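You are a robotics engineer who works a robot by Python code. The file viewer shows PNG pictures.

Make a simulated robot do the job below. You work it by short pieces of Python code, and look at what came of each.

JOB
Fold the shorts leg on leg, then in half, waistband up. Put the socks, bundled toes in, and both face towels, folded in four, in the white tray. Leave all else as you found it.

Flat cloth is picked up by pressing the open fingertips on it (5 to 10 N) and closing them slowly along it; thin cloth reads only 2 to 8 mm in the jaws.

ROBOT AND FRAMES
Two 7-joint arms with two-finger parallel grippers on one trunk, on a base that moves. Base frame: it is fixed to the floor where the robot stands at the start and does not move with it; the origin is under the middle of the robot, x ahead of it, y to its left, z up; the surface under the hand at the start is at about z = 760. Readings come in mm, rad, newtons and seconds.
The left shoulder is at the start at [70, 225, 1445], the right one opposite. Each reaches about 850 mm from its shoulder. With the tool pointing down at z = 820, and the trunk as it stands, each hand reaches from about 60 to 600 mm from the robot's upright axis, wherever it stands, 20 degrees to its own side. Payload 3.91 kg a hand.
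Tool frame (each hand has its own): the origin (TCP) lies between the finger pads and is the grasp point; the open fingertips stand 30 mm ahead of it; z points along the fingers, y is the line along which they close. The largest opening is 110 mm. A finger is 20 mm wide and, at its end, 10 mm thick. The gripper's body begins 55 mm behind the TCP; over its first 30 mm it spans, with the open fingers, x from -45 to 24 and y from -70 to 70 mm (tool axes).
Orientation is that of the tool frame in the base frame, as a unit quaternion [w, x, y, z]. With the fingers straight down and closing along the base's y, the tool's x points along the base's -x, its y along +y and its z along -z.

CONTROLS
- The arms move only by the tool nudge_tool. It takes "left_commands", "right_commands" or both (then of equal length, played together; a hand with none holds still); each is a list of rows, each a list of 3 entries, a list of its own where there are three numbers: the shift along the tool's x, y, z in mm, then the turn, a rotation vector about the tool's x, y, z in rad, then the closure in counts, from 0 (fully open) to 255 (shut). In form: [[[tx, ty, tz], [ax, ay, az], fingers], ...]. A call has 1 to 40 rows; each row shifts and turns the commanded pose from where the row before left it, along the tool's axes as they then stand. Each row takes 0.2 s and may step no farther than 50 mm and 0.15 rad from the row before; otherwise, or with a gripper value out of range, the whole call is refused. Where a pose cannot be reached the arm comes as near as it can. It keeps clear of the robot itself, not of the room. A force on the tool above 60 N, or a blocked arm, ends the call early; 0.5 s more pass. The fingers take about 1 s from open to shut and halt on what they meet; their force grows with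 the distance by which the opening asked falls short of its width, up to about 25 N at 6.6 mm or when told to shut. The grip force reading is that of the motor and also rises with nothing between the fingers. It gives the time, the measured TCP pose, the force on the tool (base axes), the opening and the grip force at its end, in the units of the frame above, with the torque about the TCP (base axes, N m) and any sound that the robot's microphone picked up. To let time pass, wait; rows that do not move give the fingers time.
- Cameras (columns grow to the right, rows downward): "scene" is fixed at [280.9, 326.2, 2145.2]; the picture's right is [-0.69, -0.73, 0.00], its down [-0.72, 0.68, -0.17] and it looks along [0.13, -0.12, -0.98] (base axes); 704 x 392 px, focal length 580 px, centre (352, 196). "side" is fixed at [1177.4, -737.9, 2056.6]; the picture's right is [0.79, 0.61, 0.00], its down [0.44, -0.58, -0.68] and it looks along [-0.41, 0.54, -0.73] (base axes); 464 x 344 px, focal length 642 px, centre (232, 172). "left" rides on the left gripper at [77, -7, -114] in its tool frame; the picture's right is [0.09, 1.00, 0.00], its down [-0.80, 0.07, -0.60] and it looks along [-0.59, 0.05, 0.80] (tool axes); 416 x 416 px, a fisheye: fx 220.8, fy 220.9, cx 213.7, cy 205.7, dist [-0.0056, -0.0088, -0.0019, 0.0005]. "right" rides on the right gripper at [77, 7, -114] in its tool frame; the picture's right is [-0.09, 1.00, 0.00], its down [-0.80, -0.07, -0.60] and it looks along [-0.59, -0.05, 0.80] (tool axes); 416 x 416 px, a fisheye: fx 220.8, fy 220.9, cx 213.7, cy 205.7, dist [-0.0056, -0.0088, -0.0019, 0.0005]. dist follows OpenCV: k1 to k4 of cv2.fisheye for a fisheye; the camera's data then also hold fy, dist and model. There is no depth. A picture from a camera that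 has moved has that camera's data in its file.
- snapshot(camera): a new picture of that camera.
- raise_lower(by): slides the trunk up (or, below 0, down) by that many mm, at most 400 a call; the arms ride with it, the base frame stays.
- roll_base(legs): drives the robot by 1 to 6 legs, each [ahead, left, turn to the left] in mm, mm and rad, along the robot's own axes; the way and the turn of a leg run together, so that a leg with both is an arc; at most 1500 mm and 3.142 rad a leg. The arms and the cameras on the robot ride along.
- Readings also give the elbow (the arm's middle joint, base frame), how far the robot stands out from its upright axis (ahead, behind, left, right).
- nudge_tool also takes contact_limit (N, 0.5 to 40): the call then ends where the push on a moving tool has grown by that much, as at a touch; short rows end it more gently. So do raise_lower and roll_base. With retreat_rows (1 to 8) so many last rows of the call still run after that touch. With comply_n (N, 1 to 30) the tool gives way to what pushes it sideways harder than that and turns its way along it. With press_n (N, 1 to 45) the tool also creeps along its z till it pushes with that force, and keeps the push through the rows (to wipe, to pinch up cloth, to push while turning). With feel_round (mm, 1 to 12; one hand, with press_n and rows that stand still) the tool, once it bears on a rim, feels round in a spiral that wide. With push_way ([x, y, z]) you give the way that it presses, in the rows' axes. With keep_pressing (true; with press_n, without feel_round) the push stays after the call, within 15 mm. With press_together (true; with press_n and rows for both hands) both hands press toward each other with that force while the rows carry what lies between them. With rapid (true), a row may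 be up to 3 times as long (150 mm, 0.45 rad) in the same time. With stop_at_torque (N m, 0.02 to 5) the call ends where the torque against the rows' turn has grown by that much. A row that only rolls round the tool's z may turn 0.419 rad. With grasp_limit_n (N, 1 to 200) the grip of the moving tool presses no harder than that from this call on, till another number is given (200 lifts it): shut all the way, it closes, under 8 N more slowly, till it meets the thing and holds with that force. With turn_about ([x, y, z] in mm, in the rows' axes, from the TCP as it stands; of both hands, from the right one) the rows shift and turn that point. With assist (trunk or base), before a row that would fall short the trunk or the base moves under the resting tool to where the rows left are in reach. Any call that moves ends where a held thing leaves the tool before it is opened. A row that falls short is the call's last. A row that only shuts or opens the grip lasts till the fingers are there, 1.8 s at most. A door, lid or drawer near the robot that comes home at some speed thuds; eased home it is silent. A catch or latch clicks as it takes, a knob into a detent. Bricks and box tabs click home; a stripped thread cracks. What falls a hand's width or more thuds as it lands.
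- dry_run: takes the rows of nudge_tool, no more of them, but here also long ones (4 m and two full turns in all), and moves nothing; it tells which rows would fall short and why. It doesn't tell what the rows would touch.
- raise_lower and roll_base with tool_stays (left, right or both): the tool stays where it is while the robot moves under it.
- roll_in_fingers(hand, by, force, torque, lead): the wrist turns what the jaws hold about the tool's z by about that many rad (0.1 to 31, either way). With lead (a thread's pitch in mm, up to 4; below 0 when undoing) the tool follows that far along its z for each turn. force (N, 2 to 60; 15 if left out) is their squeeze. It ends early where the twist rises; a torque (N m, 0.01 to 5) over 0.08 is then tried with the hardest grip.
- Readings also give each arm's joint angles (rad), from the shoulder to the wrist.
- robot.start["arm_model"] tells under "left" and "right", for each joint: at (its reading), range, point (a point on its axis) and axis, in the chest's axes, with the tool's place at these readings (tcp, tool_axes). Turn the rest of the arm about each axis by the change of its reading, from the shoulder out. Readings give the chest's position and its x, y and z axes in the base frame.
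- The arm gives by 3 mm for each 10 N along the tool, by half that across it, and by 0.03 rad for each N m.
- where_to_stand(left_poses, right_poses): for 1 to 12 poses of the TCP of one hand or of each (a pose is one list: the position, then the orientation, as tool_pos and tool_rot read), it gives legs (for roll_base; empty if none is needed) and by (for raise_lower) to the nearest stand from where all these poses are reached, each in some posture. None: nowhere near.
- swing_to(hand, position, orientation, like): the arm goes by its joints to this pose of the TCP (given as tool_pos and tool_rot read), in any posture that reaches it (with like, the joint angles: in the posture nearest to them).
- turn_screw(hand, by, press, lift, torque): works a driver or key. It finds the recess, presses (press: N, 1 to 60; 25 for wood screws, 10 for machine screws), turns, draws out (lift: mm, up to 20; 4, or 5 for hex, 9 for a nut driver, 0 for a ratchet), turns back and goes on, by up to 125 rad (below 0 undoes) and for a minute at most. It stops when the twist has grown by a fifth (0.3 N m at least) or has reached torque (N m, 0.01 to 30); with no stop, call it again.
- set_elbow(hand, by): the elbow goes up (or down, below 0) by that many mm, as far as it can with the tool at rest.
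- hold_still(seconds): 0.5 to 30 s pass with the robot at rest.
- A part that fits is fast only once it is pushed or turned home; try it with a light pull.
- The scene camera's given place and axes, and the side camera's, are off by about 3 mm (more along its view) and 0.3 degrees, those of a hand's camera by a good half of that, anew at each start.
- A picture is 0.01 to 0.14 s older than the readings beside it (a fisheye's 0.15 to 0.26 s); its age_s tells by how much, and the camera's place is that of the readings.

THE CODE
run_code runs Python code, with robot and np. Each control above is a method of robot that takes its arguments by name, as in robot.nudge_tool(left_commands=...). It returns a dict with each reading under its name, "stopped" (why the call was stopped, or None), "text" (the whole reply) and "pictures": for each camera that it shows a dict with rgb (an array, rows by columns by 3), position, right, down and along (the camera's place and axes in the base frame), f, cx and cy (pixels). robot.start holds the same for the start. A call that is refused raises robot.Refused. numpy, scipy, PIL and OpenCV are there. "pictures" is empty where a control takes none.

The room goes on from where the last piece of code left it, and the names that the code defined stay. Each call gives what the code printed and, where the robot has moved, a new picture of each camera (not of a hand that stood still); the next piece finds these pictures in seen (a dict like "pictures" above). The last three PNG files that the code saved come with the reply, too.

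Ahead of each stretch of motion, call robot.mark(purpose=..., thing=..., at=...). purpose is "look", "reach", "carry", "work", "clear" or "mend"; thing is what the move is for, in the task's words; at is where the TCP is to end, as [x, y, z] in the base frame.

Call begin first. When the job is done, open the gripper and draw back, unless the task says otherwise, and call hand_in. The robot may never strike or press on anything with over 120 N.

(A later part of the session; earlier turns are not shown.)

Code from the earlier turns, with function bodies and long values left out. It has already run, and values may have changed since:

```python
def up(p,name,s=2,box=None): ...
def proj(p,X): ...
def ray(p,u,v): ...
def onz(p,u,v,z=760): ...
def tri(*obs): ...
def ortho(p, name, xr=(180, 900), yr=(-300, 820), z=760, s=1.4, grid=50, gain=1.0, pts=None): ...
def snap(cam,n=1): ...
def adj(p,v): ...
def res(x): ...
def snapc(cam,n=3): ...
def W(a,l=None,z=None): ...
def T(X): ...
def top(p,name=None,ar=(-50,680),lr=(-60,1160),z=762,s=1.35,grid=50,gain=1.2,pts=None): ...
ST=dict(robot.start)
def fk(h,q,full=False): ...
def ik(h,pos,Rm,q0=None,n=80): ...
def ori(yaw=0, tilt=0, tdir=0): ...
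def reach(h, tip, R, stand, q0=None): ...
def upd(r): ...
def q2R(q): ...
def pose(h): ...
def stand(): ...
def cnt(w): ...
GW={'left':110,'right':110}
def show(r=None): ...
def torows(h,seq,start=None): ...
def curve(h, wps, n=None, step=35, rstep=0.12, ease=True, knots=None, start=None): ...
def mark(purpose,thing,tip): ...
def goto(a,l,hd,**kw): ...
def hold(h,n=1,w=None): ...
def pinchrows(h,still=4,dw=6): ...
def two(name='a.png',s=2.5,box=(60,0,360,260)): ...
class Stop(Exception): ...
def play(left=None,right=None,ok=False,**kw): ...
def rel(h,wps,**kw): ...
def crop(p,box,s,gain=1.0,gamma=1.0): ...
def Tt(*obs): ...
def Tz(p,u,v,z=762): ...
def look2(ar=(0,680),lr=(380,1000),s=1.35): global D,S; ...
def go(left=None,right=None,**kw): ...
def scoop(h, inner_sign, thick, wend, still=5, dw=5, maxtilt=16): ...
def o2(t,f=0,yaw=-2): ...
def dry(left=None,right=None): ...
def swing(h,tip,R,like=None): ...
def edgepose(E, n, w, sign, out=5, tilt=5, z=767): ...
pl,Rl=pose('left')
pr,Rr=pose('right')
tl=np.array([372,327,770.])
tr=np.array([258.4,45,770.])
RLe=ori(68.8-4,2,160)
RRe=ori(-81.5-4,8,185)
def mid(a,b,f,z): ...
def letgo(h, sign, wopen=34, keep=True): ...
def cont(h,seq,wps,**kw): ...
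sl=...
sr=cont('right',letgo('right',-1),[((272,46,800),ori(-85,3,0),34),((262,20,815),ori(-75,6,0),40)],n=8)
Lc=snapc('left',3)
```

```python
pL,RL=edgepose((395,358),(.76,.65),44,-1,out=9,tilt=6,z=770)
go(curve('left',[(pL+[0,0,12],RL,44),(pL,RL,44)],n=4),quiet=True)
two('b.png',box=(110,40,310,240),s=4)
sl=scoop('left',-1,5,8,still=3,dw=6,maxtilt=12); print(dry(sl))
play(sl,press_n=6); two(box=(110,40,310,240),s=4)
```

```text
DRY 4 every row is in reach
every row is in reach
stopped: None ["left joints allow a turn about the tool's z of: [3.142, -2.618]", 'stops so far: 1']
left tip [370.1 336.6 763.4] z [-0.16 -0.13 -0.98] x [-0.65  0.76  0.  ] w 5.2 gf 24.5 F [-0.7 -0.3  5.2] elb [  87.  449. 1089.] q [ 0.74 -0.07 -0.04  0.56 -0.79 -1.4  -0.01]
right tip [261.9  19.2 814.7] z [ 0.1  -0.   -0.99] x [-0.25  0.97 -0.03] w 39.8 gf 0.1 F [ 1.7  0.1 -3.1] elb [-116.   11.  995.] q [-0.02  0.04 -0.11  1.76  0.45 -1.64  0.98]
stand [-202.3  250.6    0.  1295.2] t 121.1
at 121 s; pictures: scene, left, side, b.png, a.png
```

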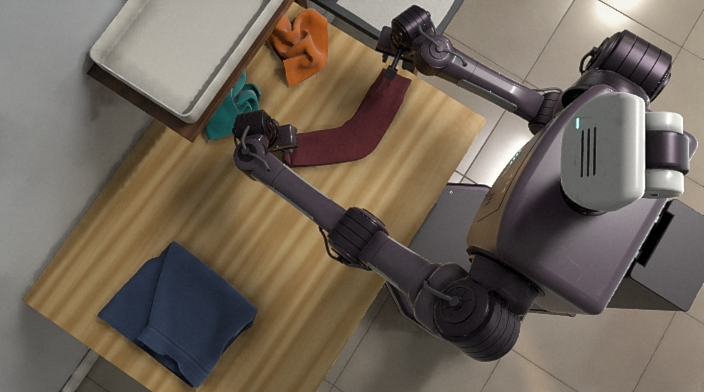

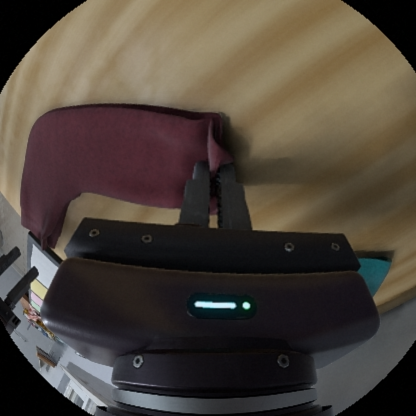

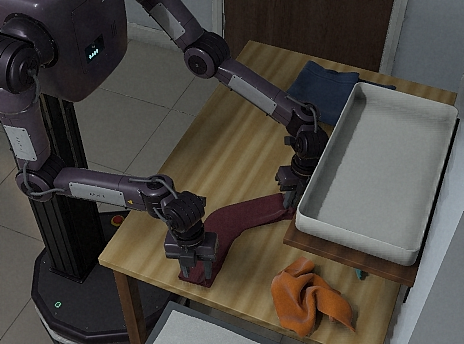

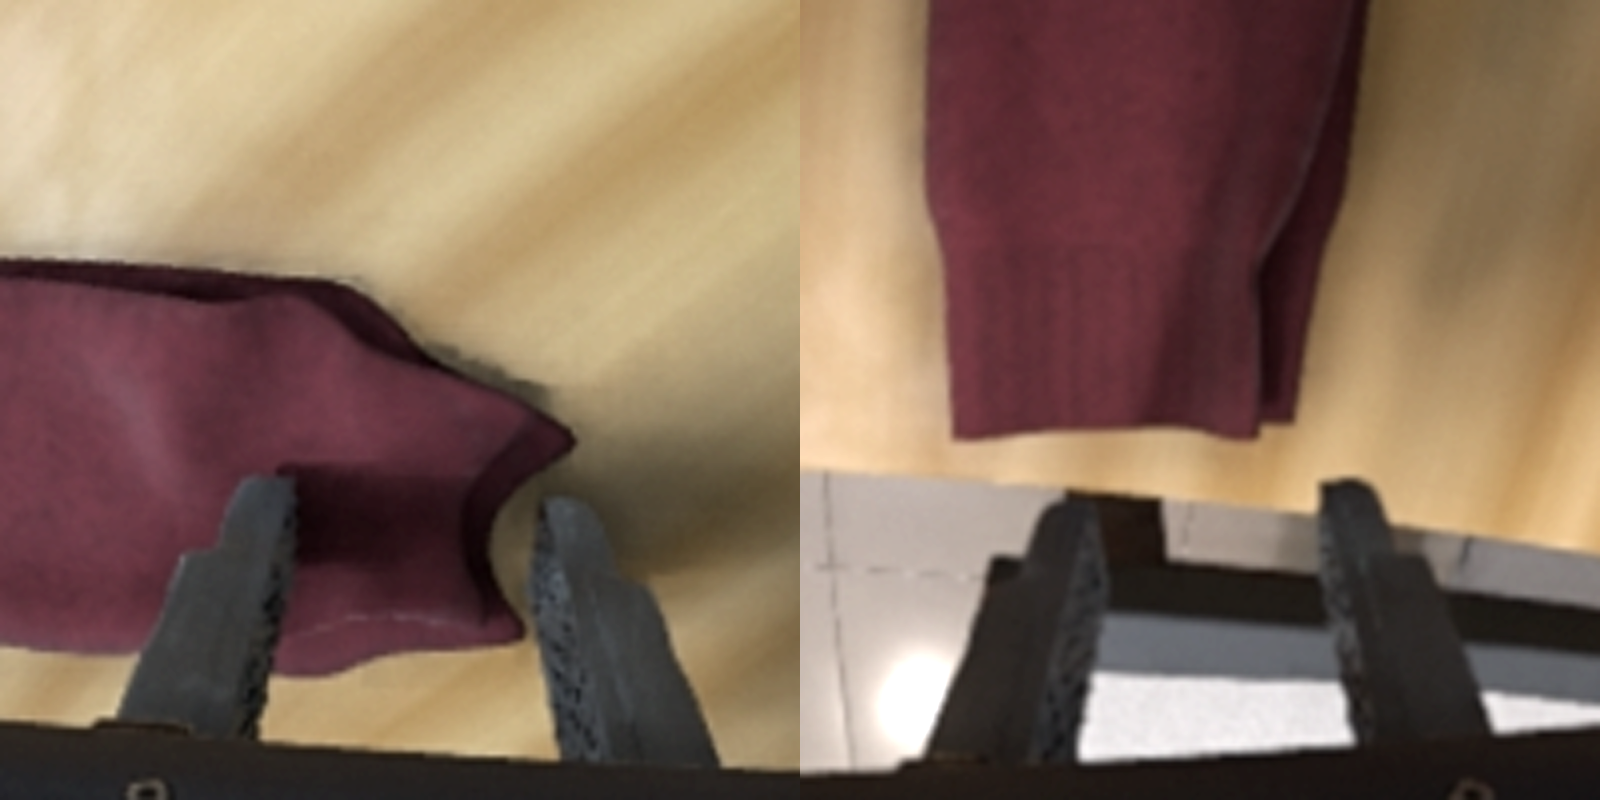

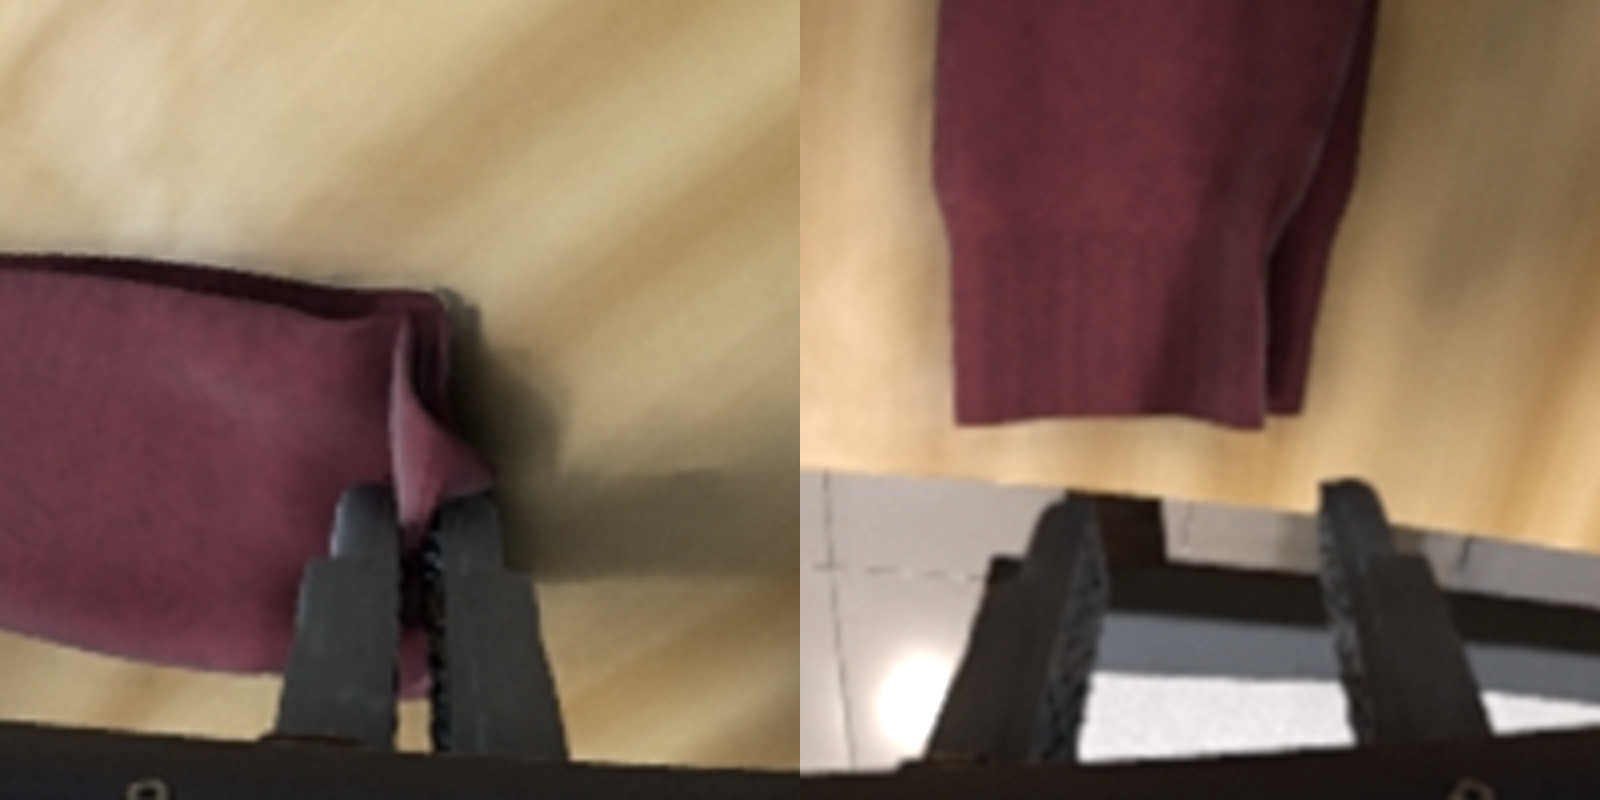

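```python
mark('work','socks',(266,203,783))
sl=curve('left',[((360,327,800),ori(-48,0,0),0),((328,291,833),ori(-42,12,10),0),((292,245,822),ori(-33,18,20),0),((265,201,783),ori(-27,20,30),0)],n=14)
sr=curve('right',[((245,-45,820),ori(-60,10,0),40)],n=7)
go(sl,sr); look2(ar=(-20,480),lr=(-40,480),s=1.6); two(box=(60,0,360,260),s=2.7)
```

```text
DRY 14 every row is in reach
stopped: None ["left joints allow a turn about the tool's z of: [5.76, -2.618]", "right joints allow a turn about the tool's z of: [3.316, -4.887]", 'stops so far: 1']
left tip [264.5 201.  780.5] z [ 0.29  0.17 -0.94] x [-0.86  0.47 -0.19] w 5.0 gf 25.0 F [2.4 0.3 0.7] elb [   7.  463. 1028.] q [ 0.44  0.02 -1.    1.32 -0.41 -1.5   0.9 ]
right tip [244.8 -45.3 819.3] z [ 0.17  0.   -0.98] x [-0.49  0.87 -0.09] w 39.8 gf 0.1 F [2.4 0.7 0.1] elb [-144.   33.  995.] q [-0.11 -0.05  0.16  1.86  0.27 -1.57  0.61]
stand [-202.3  250.6    0.  1295.2] t 124.8
at 125 s; pictures: scene, right, left, side, b.png, a.png
```

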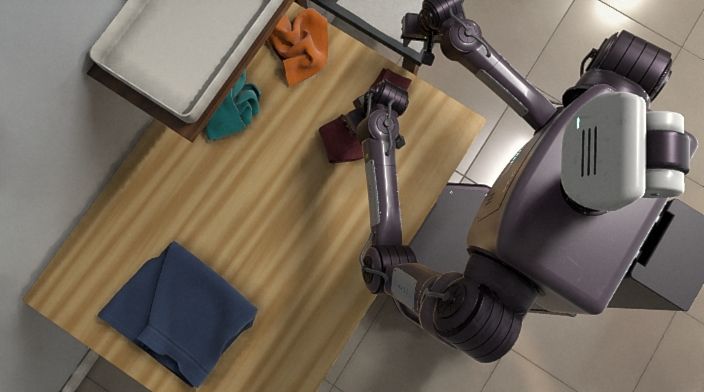

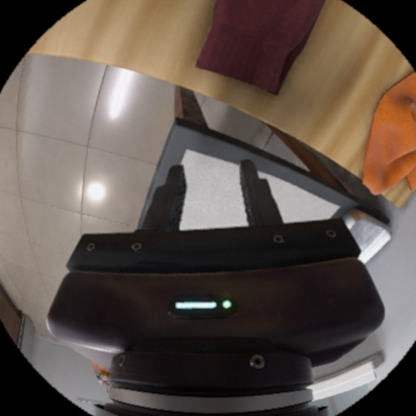

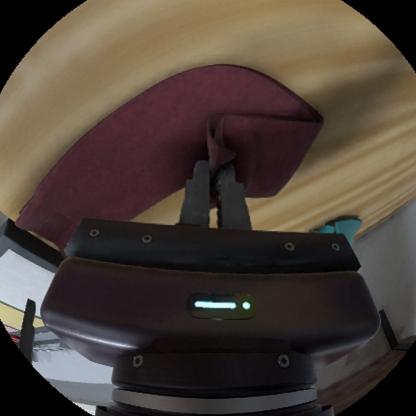

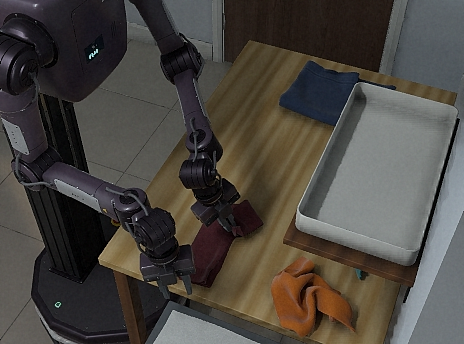

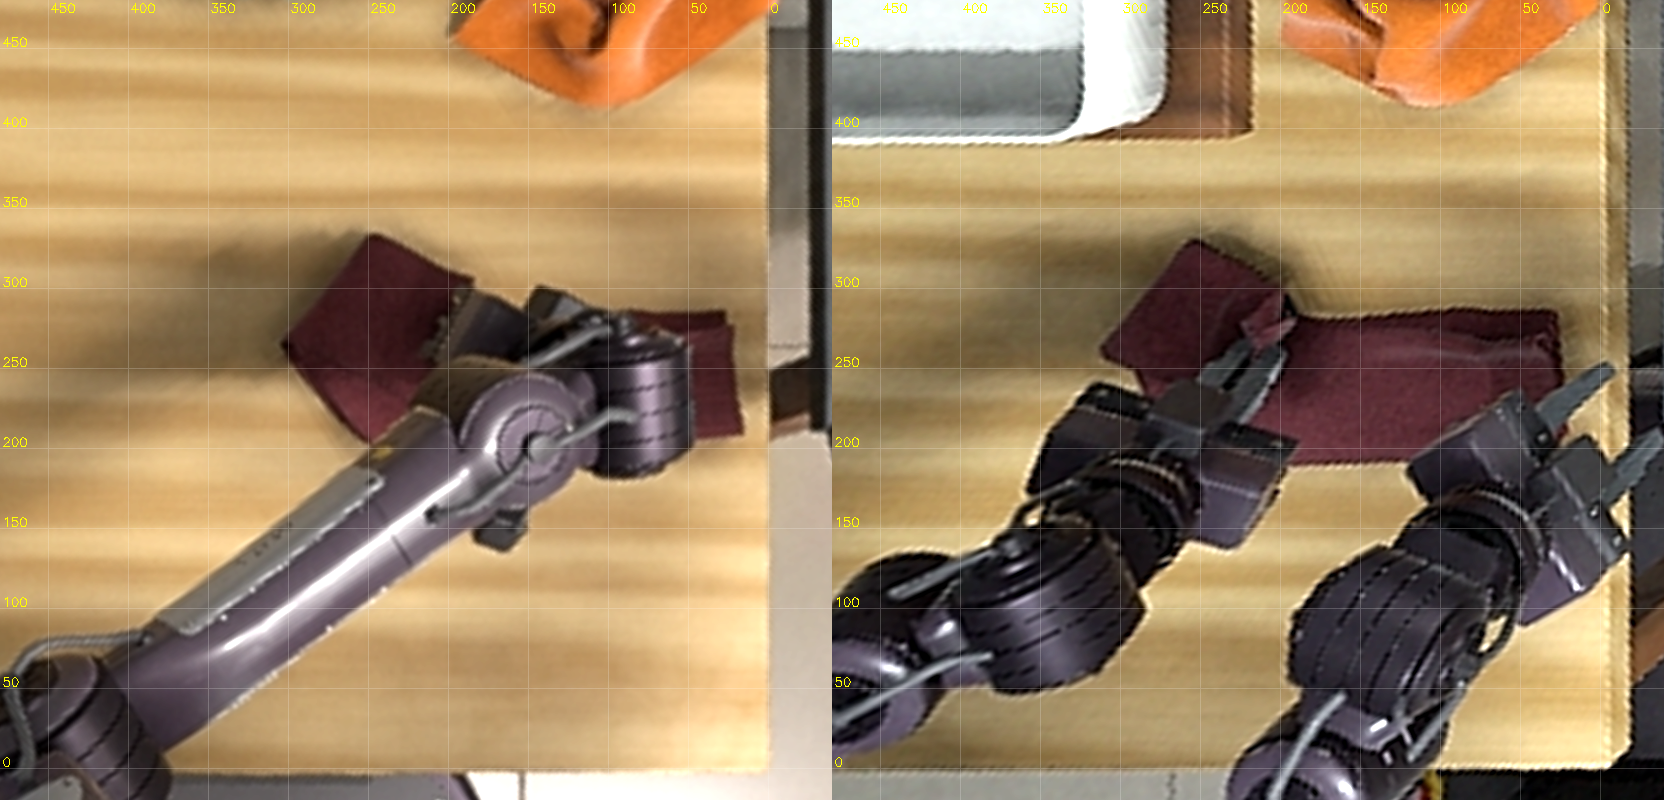

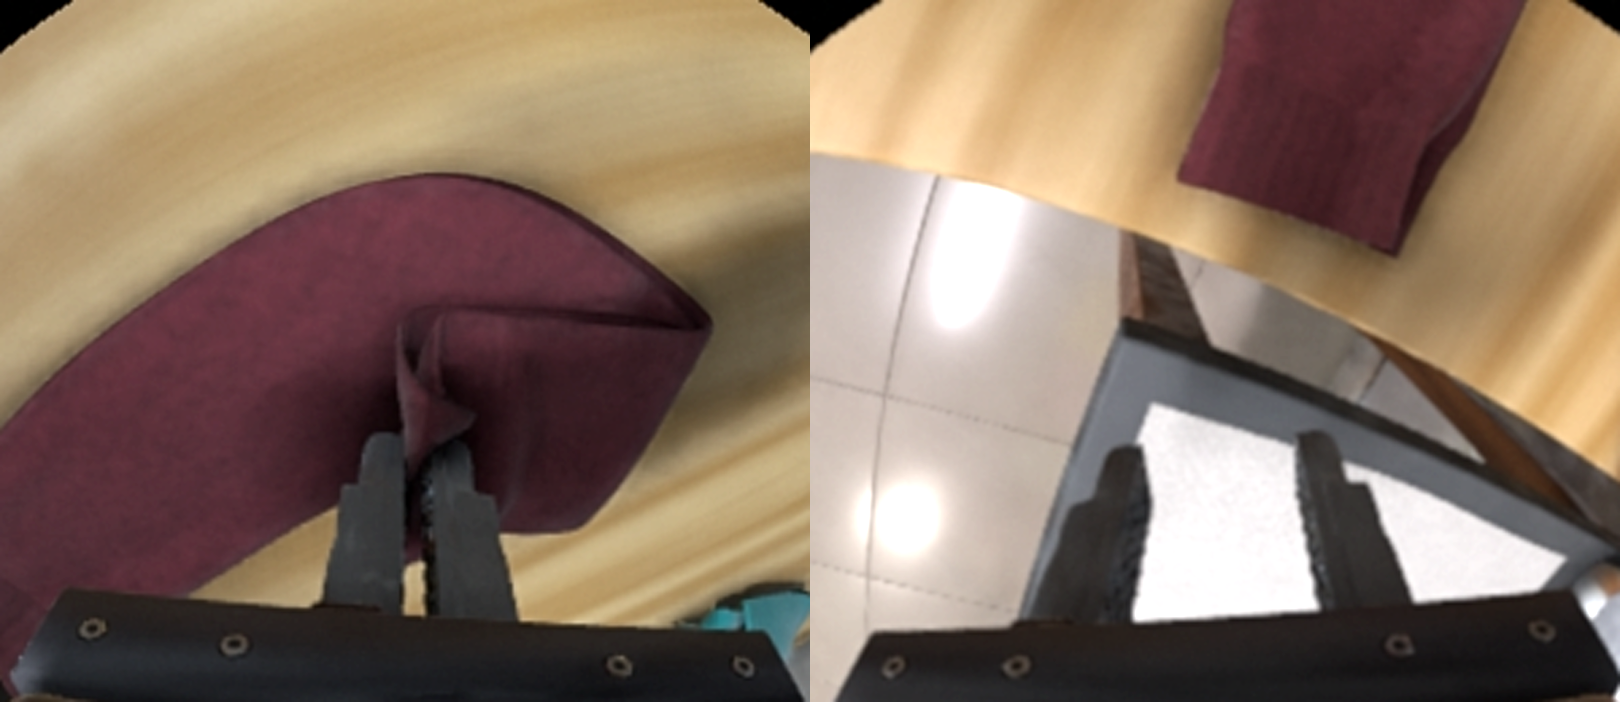

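```python
mark('clear','socks',(230,420,840))
p,R=pose('left')
sl=cont('left',letgo('left',1,36),[(p+[-14,-20,35],None,36),((235,250,850),ori(-10,18,10),36),((215,440,840),ori(45,10,0),36)],n=13)
go(sl,quiet=True)
mark('reach','socks',(247,38,765))
show(upd(robot.raise_lower(by=95)))
look2(ar=(100,400),lr=(-40,360),s=2.1)
```

```text
DRY 17 every row is in reach
stopped: None ['stops so far: 1']
left tip [215.6 441.  933.6] z [ 0.17 -0.   -0.99] x [-0.7  -0.71 -0.12] w 36.0 gf 0.0 F [ 1.2  1.  -1. ] elb [-179.  477. 1093.] q [-0.23  0.02 -0.06  2.02 -0.16 -1.62  1.01]
right tip [245.1 -44.5 914.1] z [ 0.17  0.   -0.98] x [-0.49  0.87 -0.08] w 39.8 gf 0.2 F [ 3.2 -0.9 -2.8] elb [-143.   34. 1089.] q [-0.11 -0.05  0.16  1.86  0.24 -1.57  0.64]
stand [-202.3  250.6    0.  1389.4] t 130.5
at 130 s; pictures: scene, right, left, side, b.png
```

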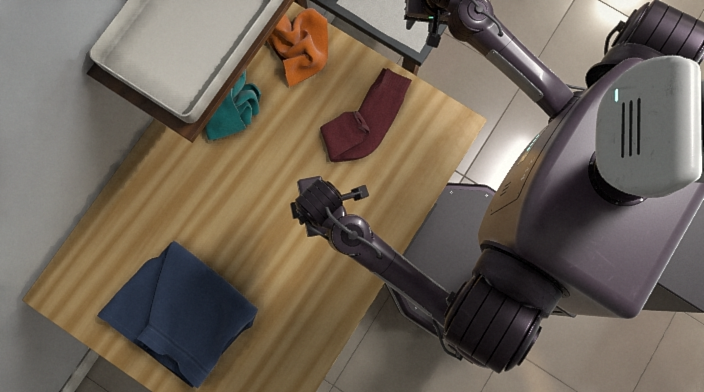

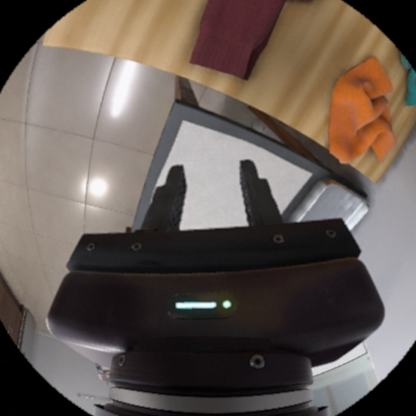

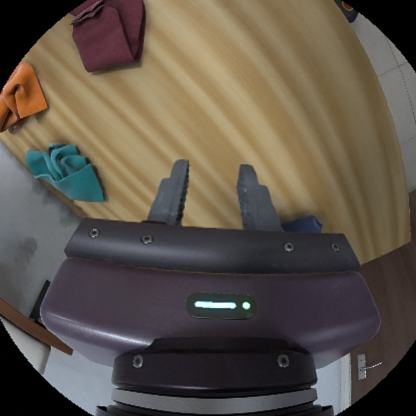

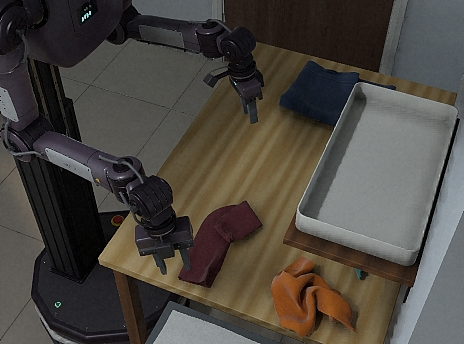

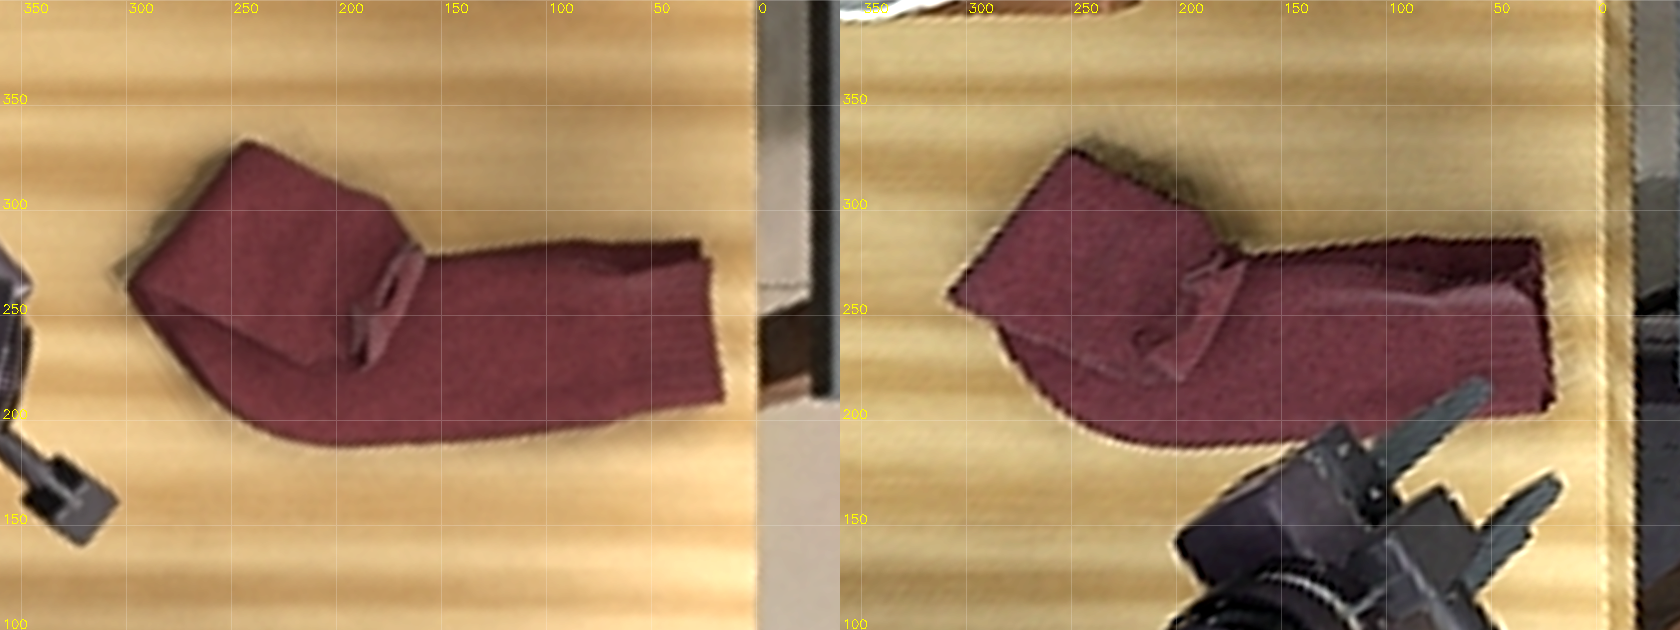

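```python
goto(-150,360,0)
pR,RR_=edgepose((243,19),(.1,-.995),34,1,out=4,tilt=6,z=770)
sr=curve('right',[(pR+[12,8,70],ori(-15,10,20),34),(pR+[0,0,18],RR_,34),(pR,RR_,34)],n=14,knots=[0,.55,.88,1])
print(dry(None,sr))
for t,f in ((0,0),(20,0),(35,0),(45,0)):
    s2=cont('right',sr,[((247,65,810),ori(2,5,0),0),((256,135,858),ori(-10,12,-30),0),((270,200,845),ori(-20,t*.75,-105),0),((279,232,797),ori(-25,t,-115),0)],n=16)
    print(t,dry(None,s2)[:200])
```

```text
stopped: None ['stops so far: 1']
left tip [268.2 549.3 934.6] z [ 0.17 -0.   -0.99] x [-0.7  -0.71 -0.12] w 36.0 gf 0.0 F [ 1.6  0.3 -0.4] elb [-126.  586. 1093.] q [-0.23  0.02 -0.06  2.02 -0.16 -1.62  1.01]
right tip [297.2  64.  914.9] z [ 0.17 -0.   -0.98] x [-0.49  0.87 -0.09] w 39.8 gf 0.0 F [ 1.1 -0.2 -2.7] elb [ -92.  143. 1089.] q [-0.11 -0.05  0.16  1.87  0.24 -1.57  0.64]
stand [-147.4  353.6   -0.3 1389.4] t 132.3
every row is in reach
0 every row is in reach
20 every row is in reach
35 every row is in reach
45 right hand would fall short: row 30 (row 30: the arm would meet the robot's body; short by 4.0 mm and 0.017 rad; the last pose is in reach with the trunk moved by -50.0 mm; with assist the robot looks
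at 132 s; pictures: scene, right, left, side
```

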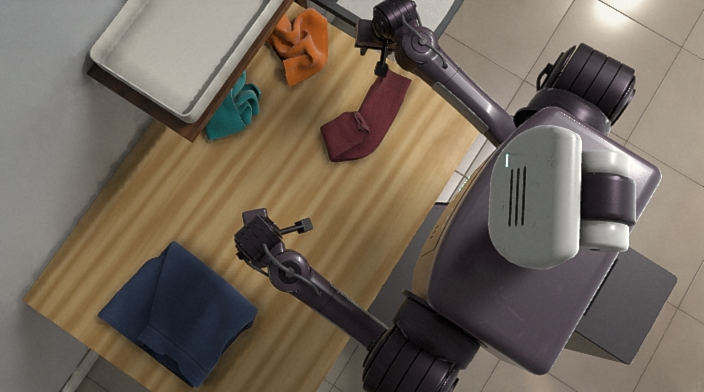

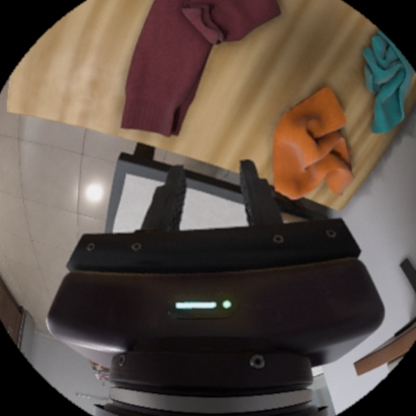

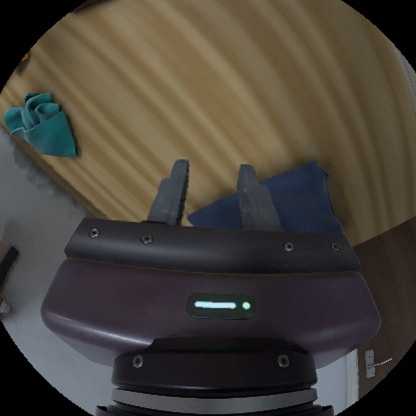

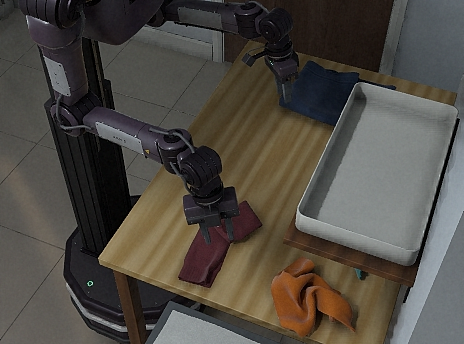

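```python
Rc=snapc('right',3); SEEN_T=dict(Rc=Rc,Lc=snapc('left',3))
top(Rc,'c.png',ar=(180,320),lr=(-30,110),z=764,s=4,grid=20,gain=1.4)
play(None,sr,quiet=True)
two('b.png',box=(110,40,310,240),s=4)
s2=scoop('right',1,5,8,still=3,dw=6,maxtilt=12); print(dry(None,s2))
play(None,s2,press_n=6); two(box=(110,40,310,240),s=4)
```

```text
every row is in reach
stopped: None ["right joints allow a turn about the tool's z of: [1.047, -4.538]", 'stops so far: 1']
left tip [267.7 548.6 934.9] z [ 0.17 -0.   -0.99] x [-0.7  -0.71 -0.12] w 36.0 gf 0.0 F [-0.3  1.3 -0.6] elb [-125.  586. 1093.] q [-0.23  0.02 -0.06  2.02 -0.16 -1.62  1.01]
right tip [240.2  45.9 763.3] z [-0.02  0.2  -0.98] x [-0.99 -0.1  -0.  ] w 3.8 gf 24.6 F [ 1.5 -0.8  5.5] elb [ -59.  151. 1090.] q [ 0.01 -0.11  0.58  1.35 -0.43 -1.41 -0.26]
stand [-147.6  353.5   -0.4 1389.4] t 138.5
at 139 s; pictures: scene, right, side, c.png, b.png, a.png
```

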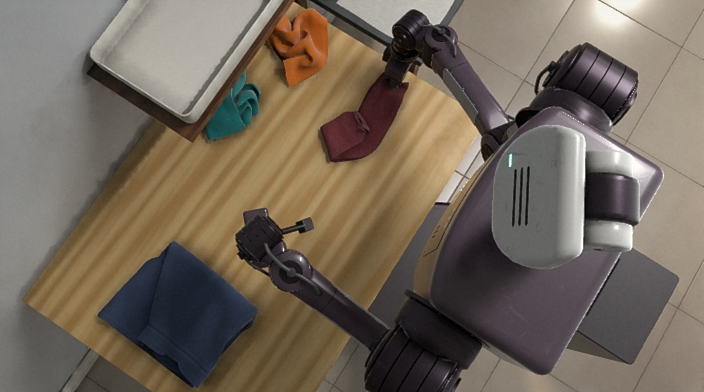

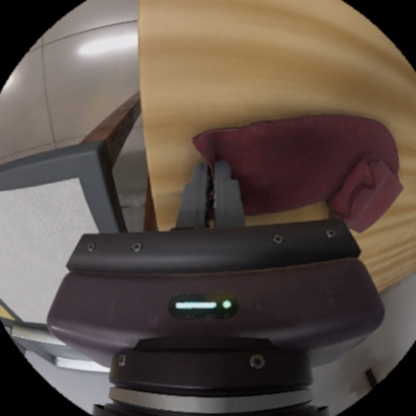

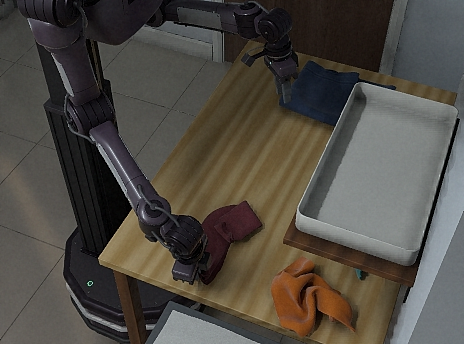

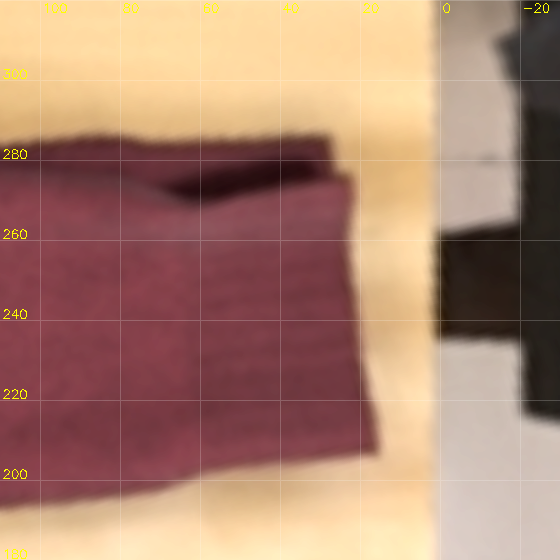

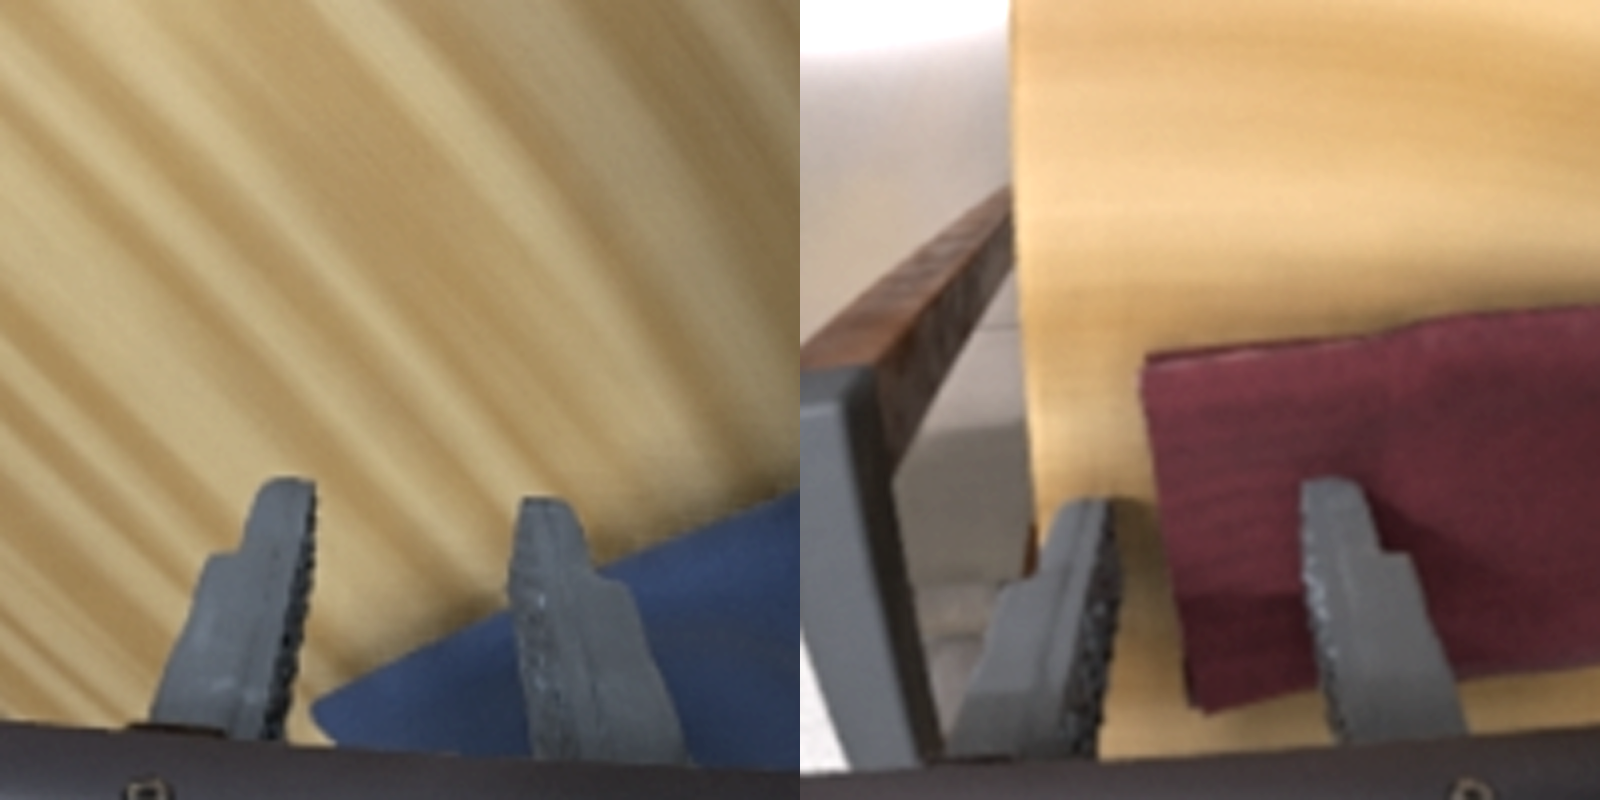

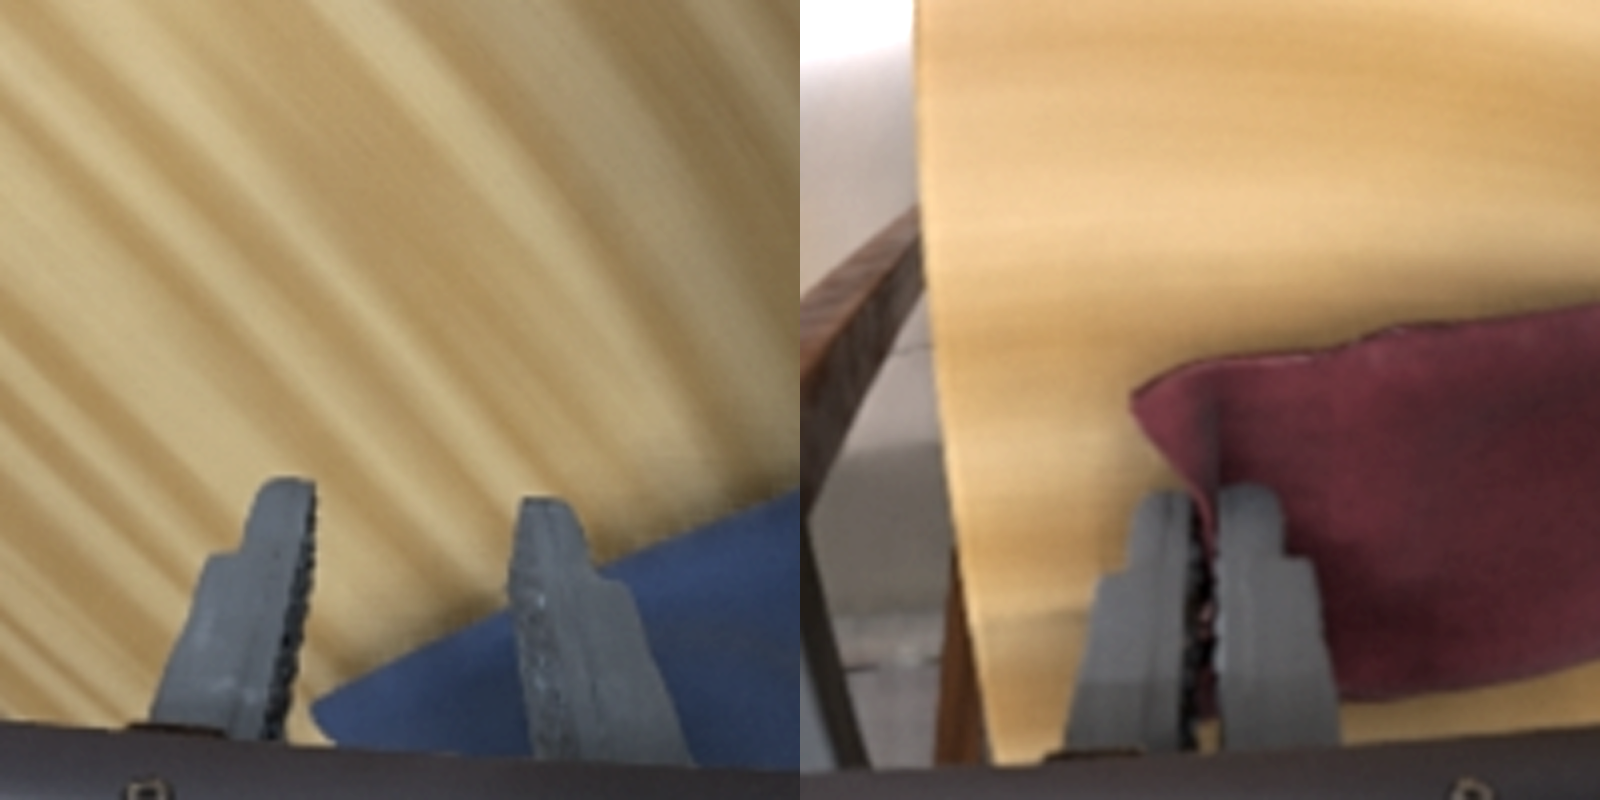

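```python
mark('work','socks',(277,230,797))
for t in (38,32,25):
    s2=curve('right',[((243,62,808),ori(3,5,0),0),((253,130,858),ori(-9,12,-30),0),((268,197,845),ori(-19,t*.75,-105),0),((277,230,797),ori(-24,t,-114),0)],n=15)
    if 'every' in dry(None,s2): break
else: raise Stop('dry')
print(t); play(None,s2); look2(ar=(130,400),lr=(60,400),s=2.4); two(box=(60,0,360,260),s=2.7)
```

```text
38
stopped: None ["right joints allow a turn about the tool's z of: [0.873, -0.698]", 'stops so far: 1']
left tip [267.9 549.1 934.7] z [ 0.17 -0.   -0.99] x [-0.7  -0.71 -0.12] w 36.0 gf 0.0 F [ 1.3  1.3 -0.9] elb [-126.  586. 1093.] q [-0.23  0.02 -0.06  2.03 -0.16 -1.62  1.01]
right tip [277.3 228.8 794.4] z [-0.25 -0.56 -0.79] x [-0.91  0.4  -0.  ] w 3.8 gf 25.4 F [ 0.5  0.5 -1.1] elb [  65.  167. 1128.] q [ 0.46 -0.07 -0.87  0.77  0.28 -1.75  0.87]
stand [-147.6  353.5   -0.4 1389.4] t 142.7
at 143 s; pictures: scene, right, side, b.png, a.png
```

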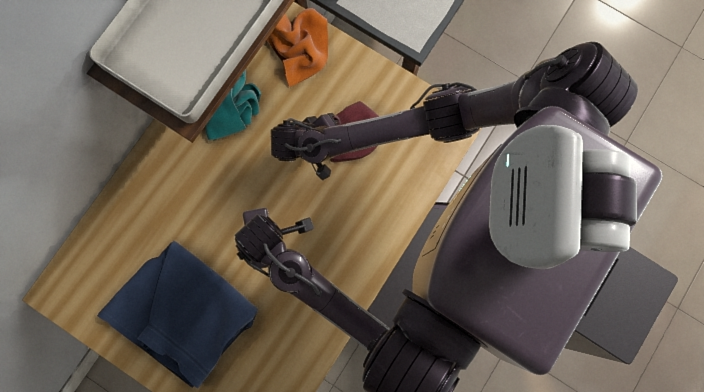

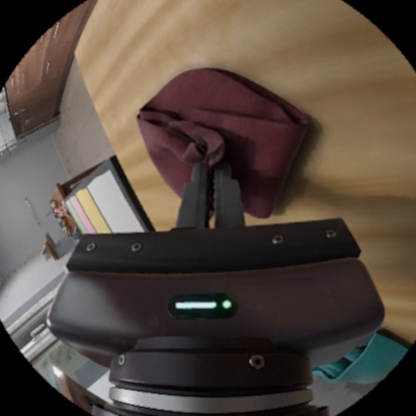

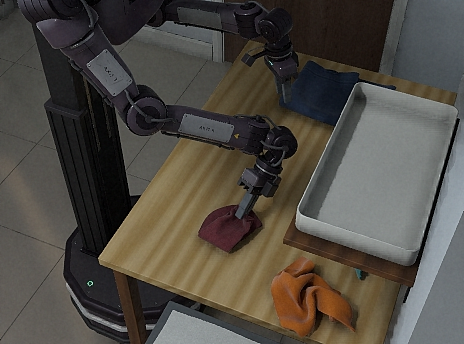

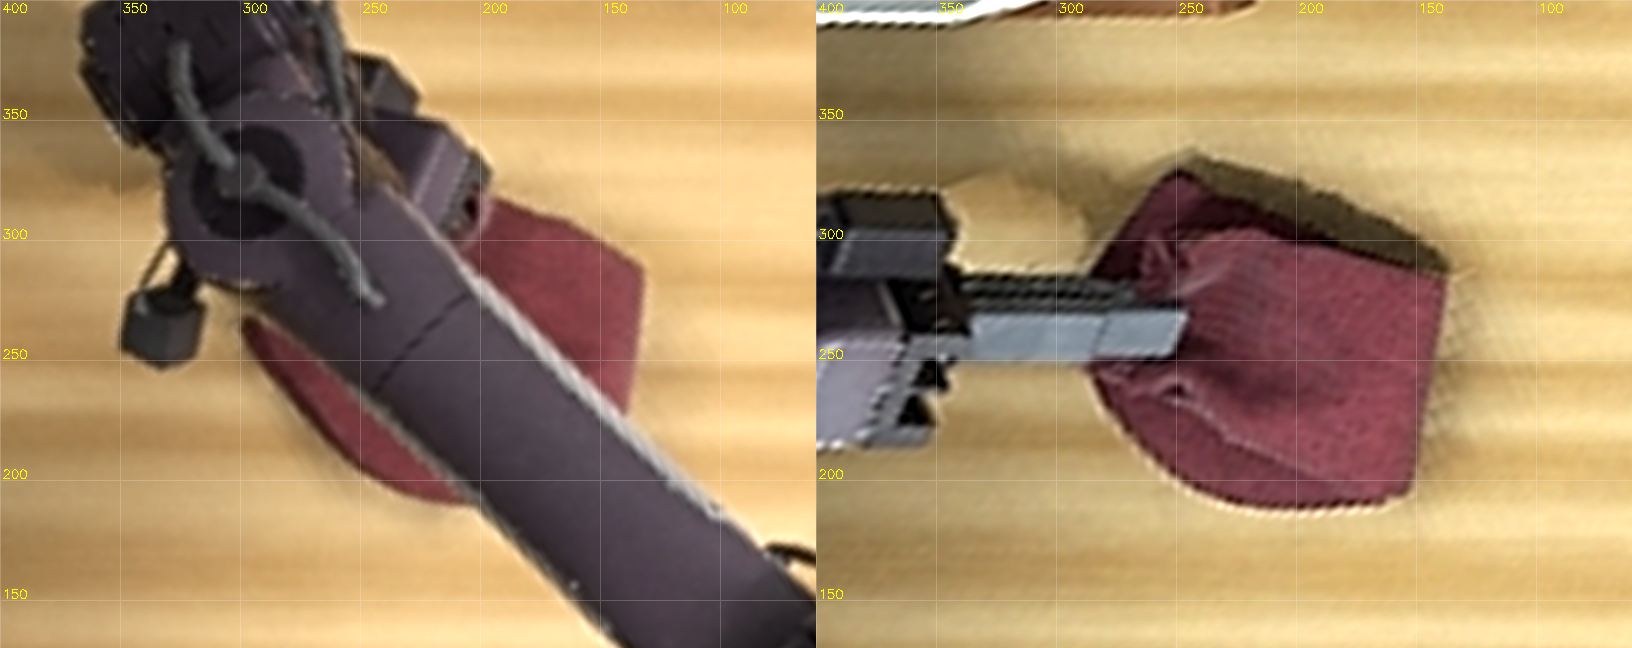

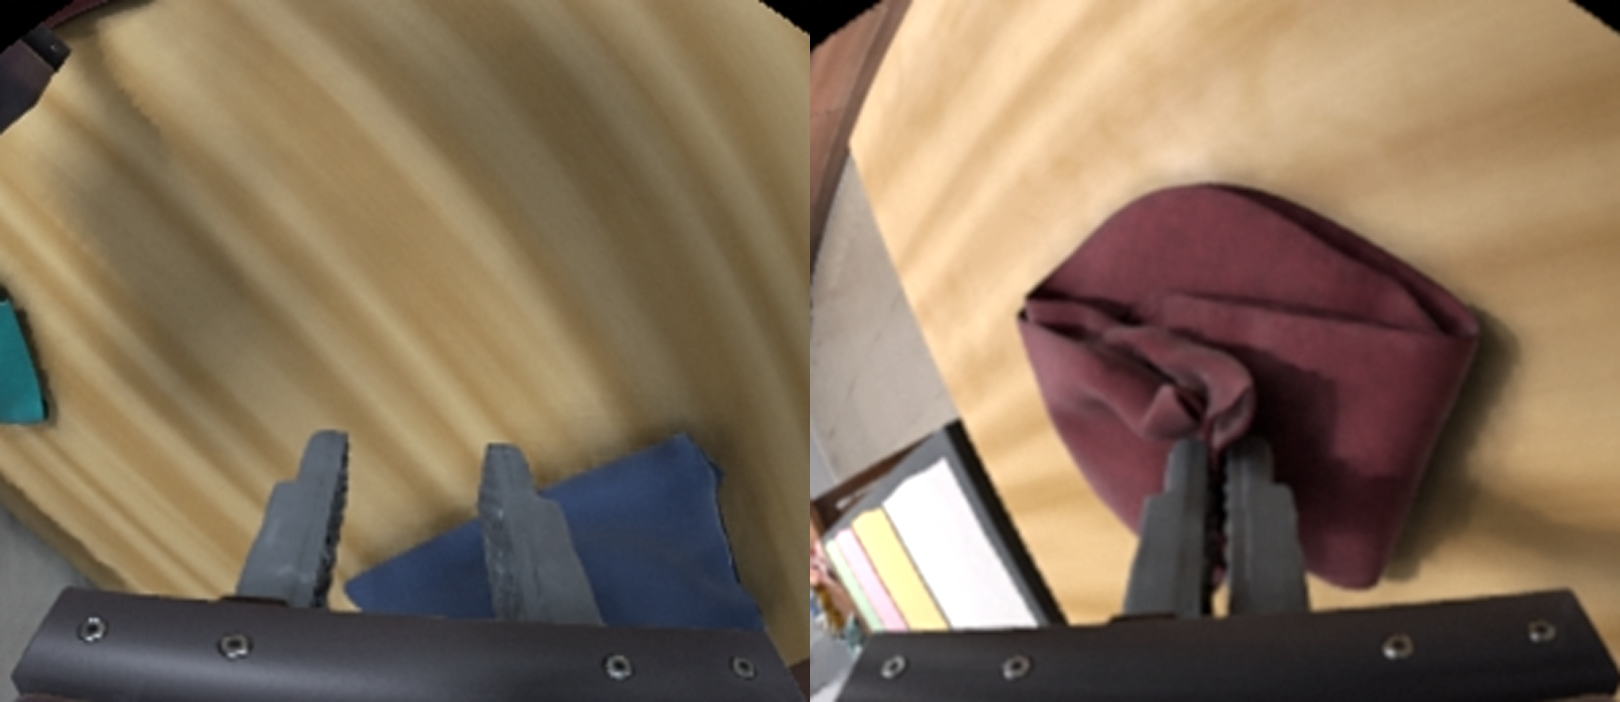

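```python
p,R=pose('right')
s2=curve('right',[((287,254,793),ori(-24,36,-114),0)],n=4)
go(None,s2,quiet=True)
two('c.png',box=(60,0,360,260),s=2.7)
mark('clear','socks',(262,225,860))
p,R=pose('right'); z=R.as_matrix()[:,2]
s2=cont('right',letgo('right',-1,30),[(p+[6,14,0]-30*z,R,32),((280,250,850),ori(-35,12,-114),50),((262,215,865),ori(-60,0,0),70)],n=10)
go(None,s2); look2(ar=(130,400),lr=(60,400),s=2.4); two(box=(60,0,360,260),s=2.7)
```

```text
DRY 4 every row is in reach
DRY 14 right hand would fall short: row 5 (row 5: the arm would meet the robot's body; short by 17.0 mm and 0.0 rad; another posture of the arm reaches the last pose; with assist the robot looks for a place from which the rows are in reach)
Traceback (most recent call last):
  File "code50", line 9, in <module>
    go(None,s2); look2(ar=(130,400),lr=(60,400),s=2.4); two(box=(60,0,360,260),s=2.7)
    ~~^^^^^^^^^
  File "code25", line 4, in go
    if 'every row' not in r['text']: raise Stop('dry')
                                     ^^^^^^^^^^^^^^^^^
Stop: dry
at 144 s; pictures: scene, right, side, c.png
```

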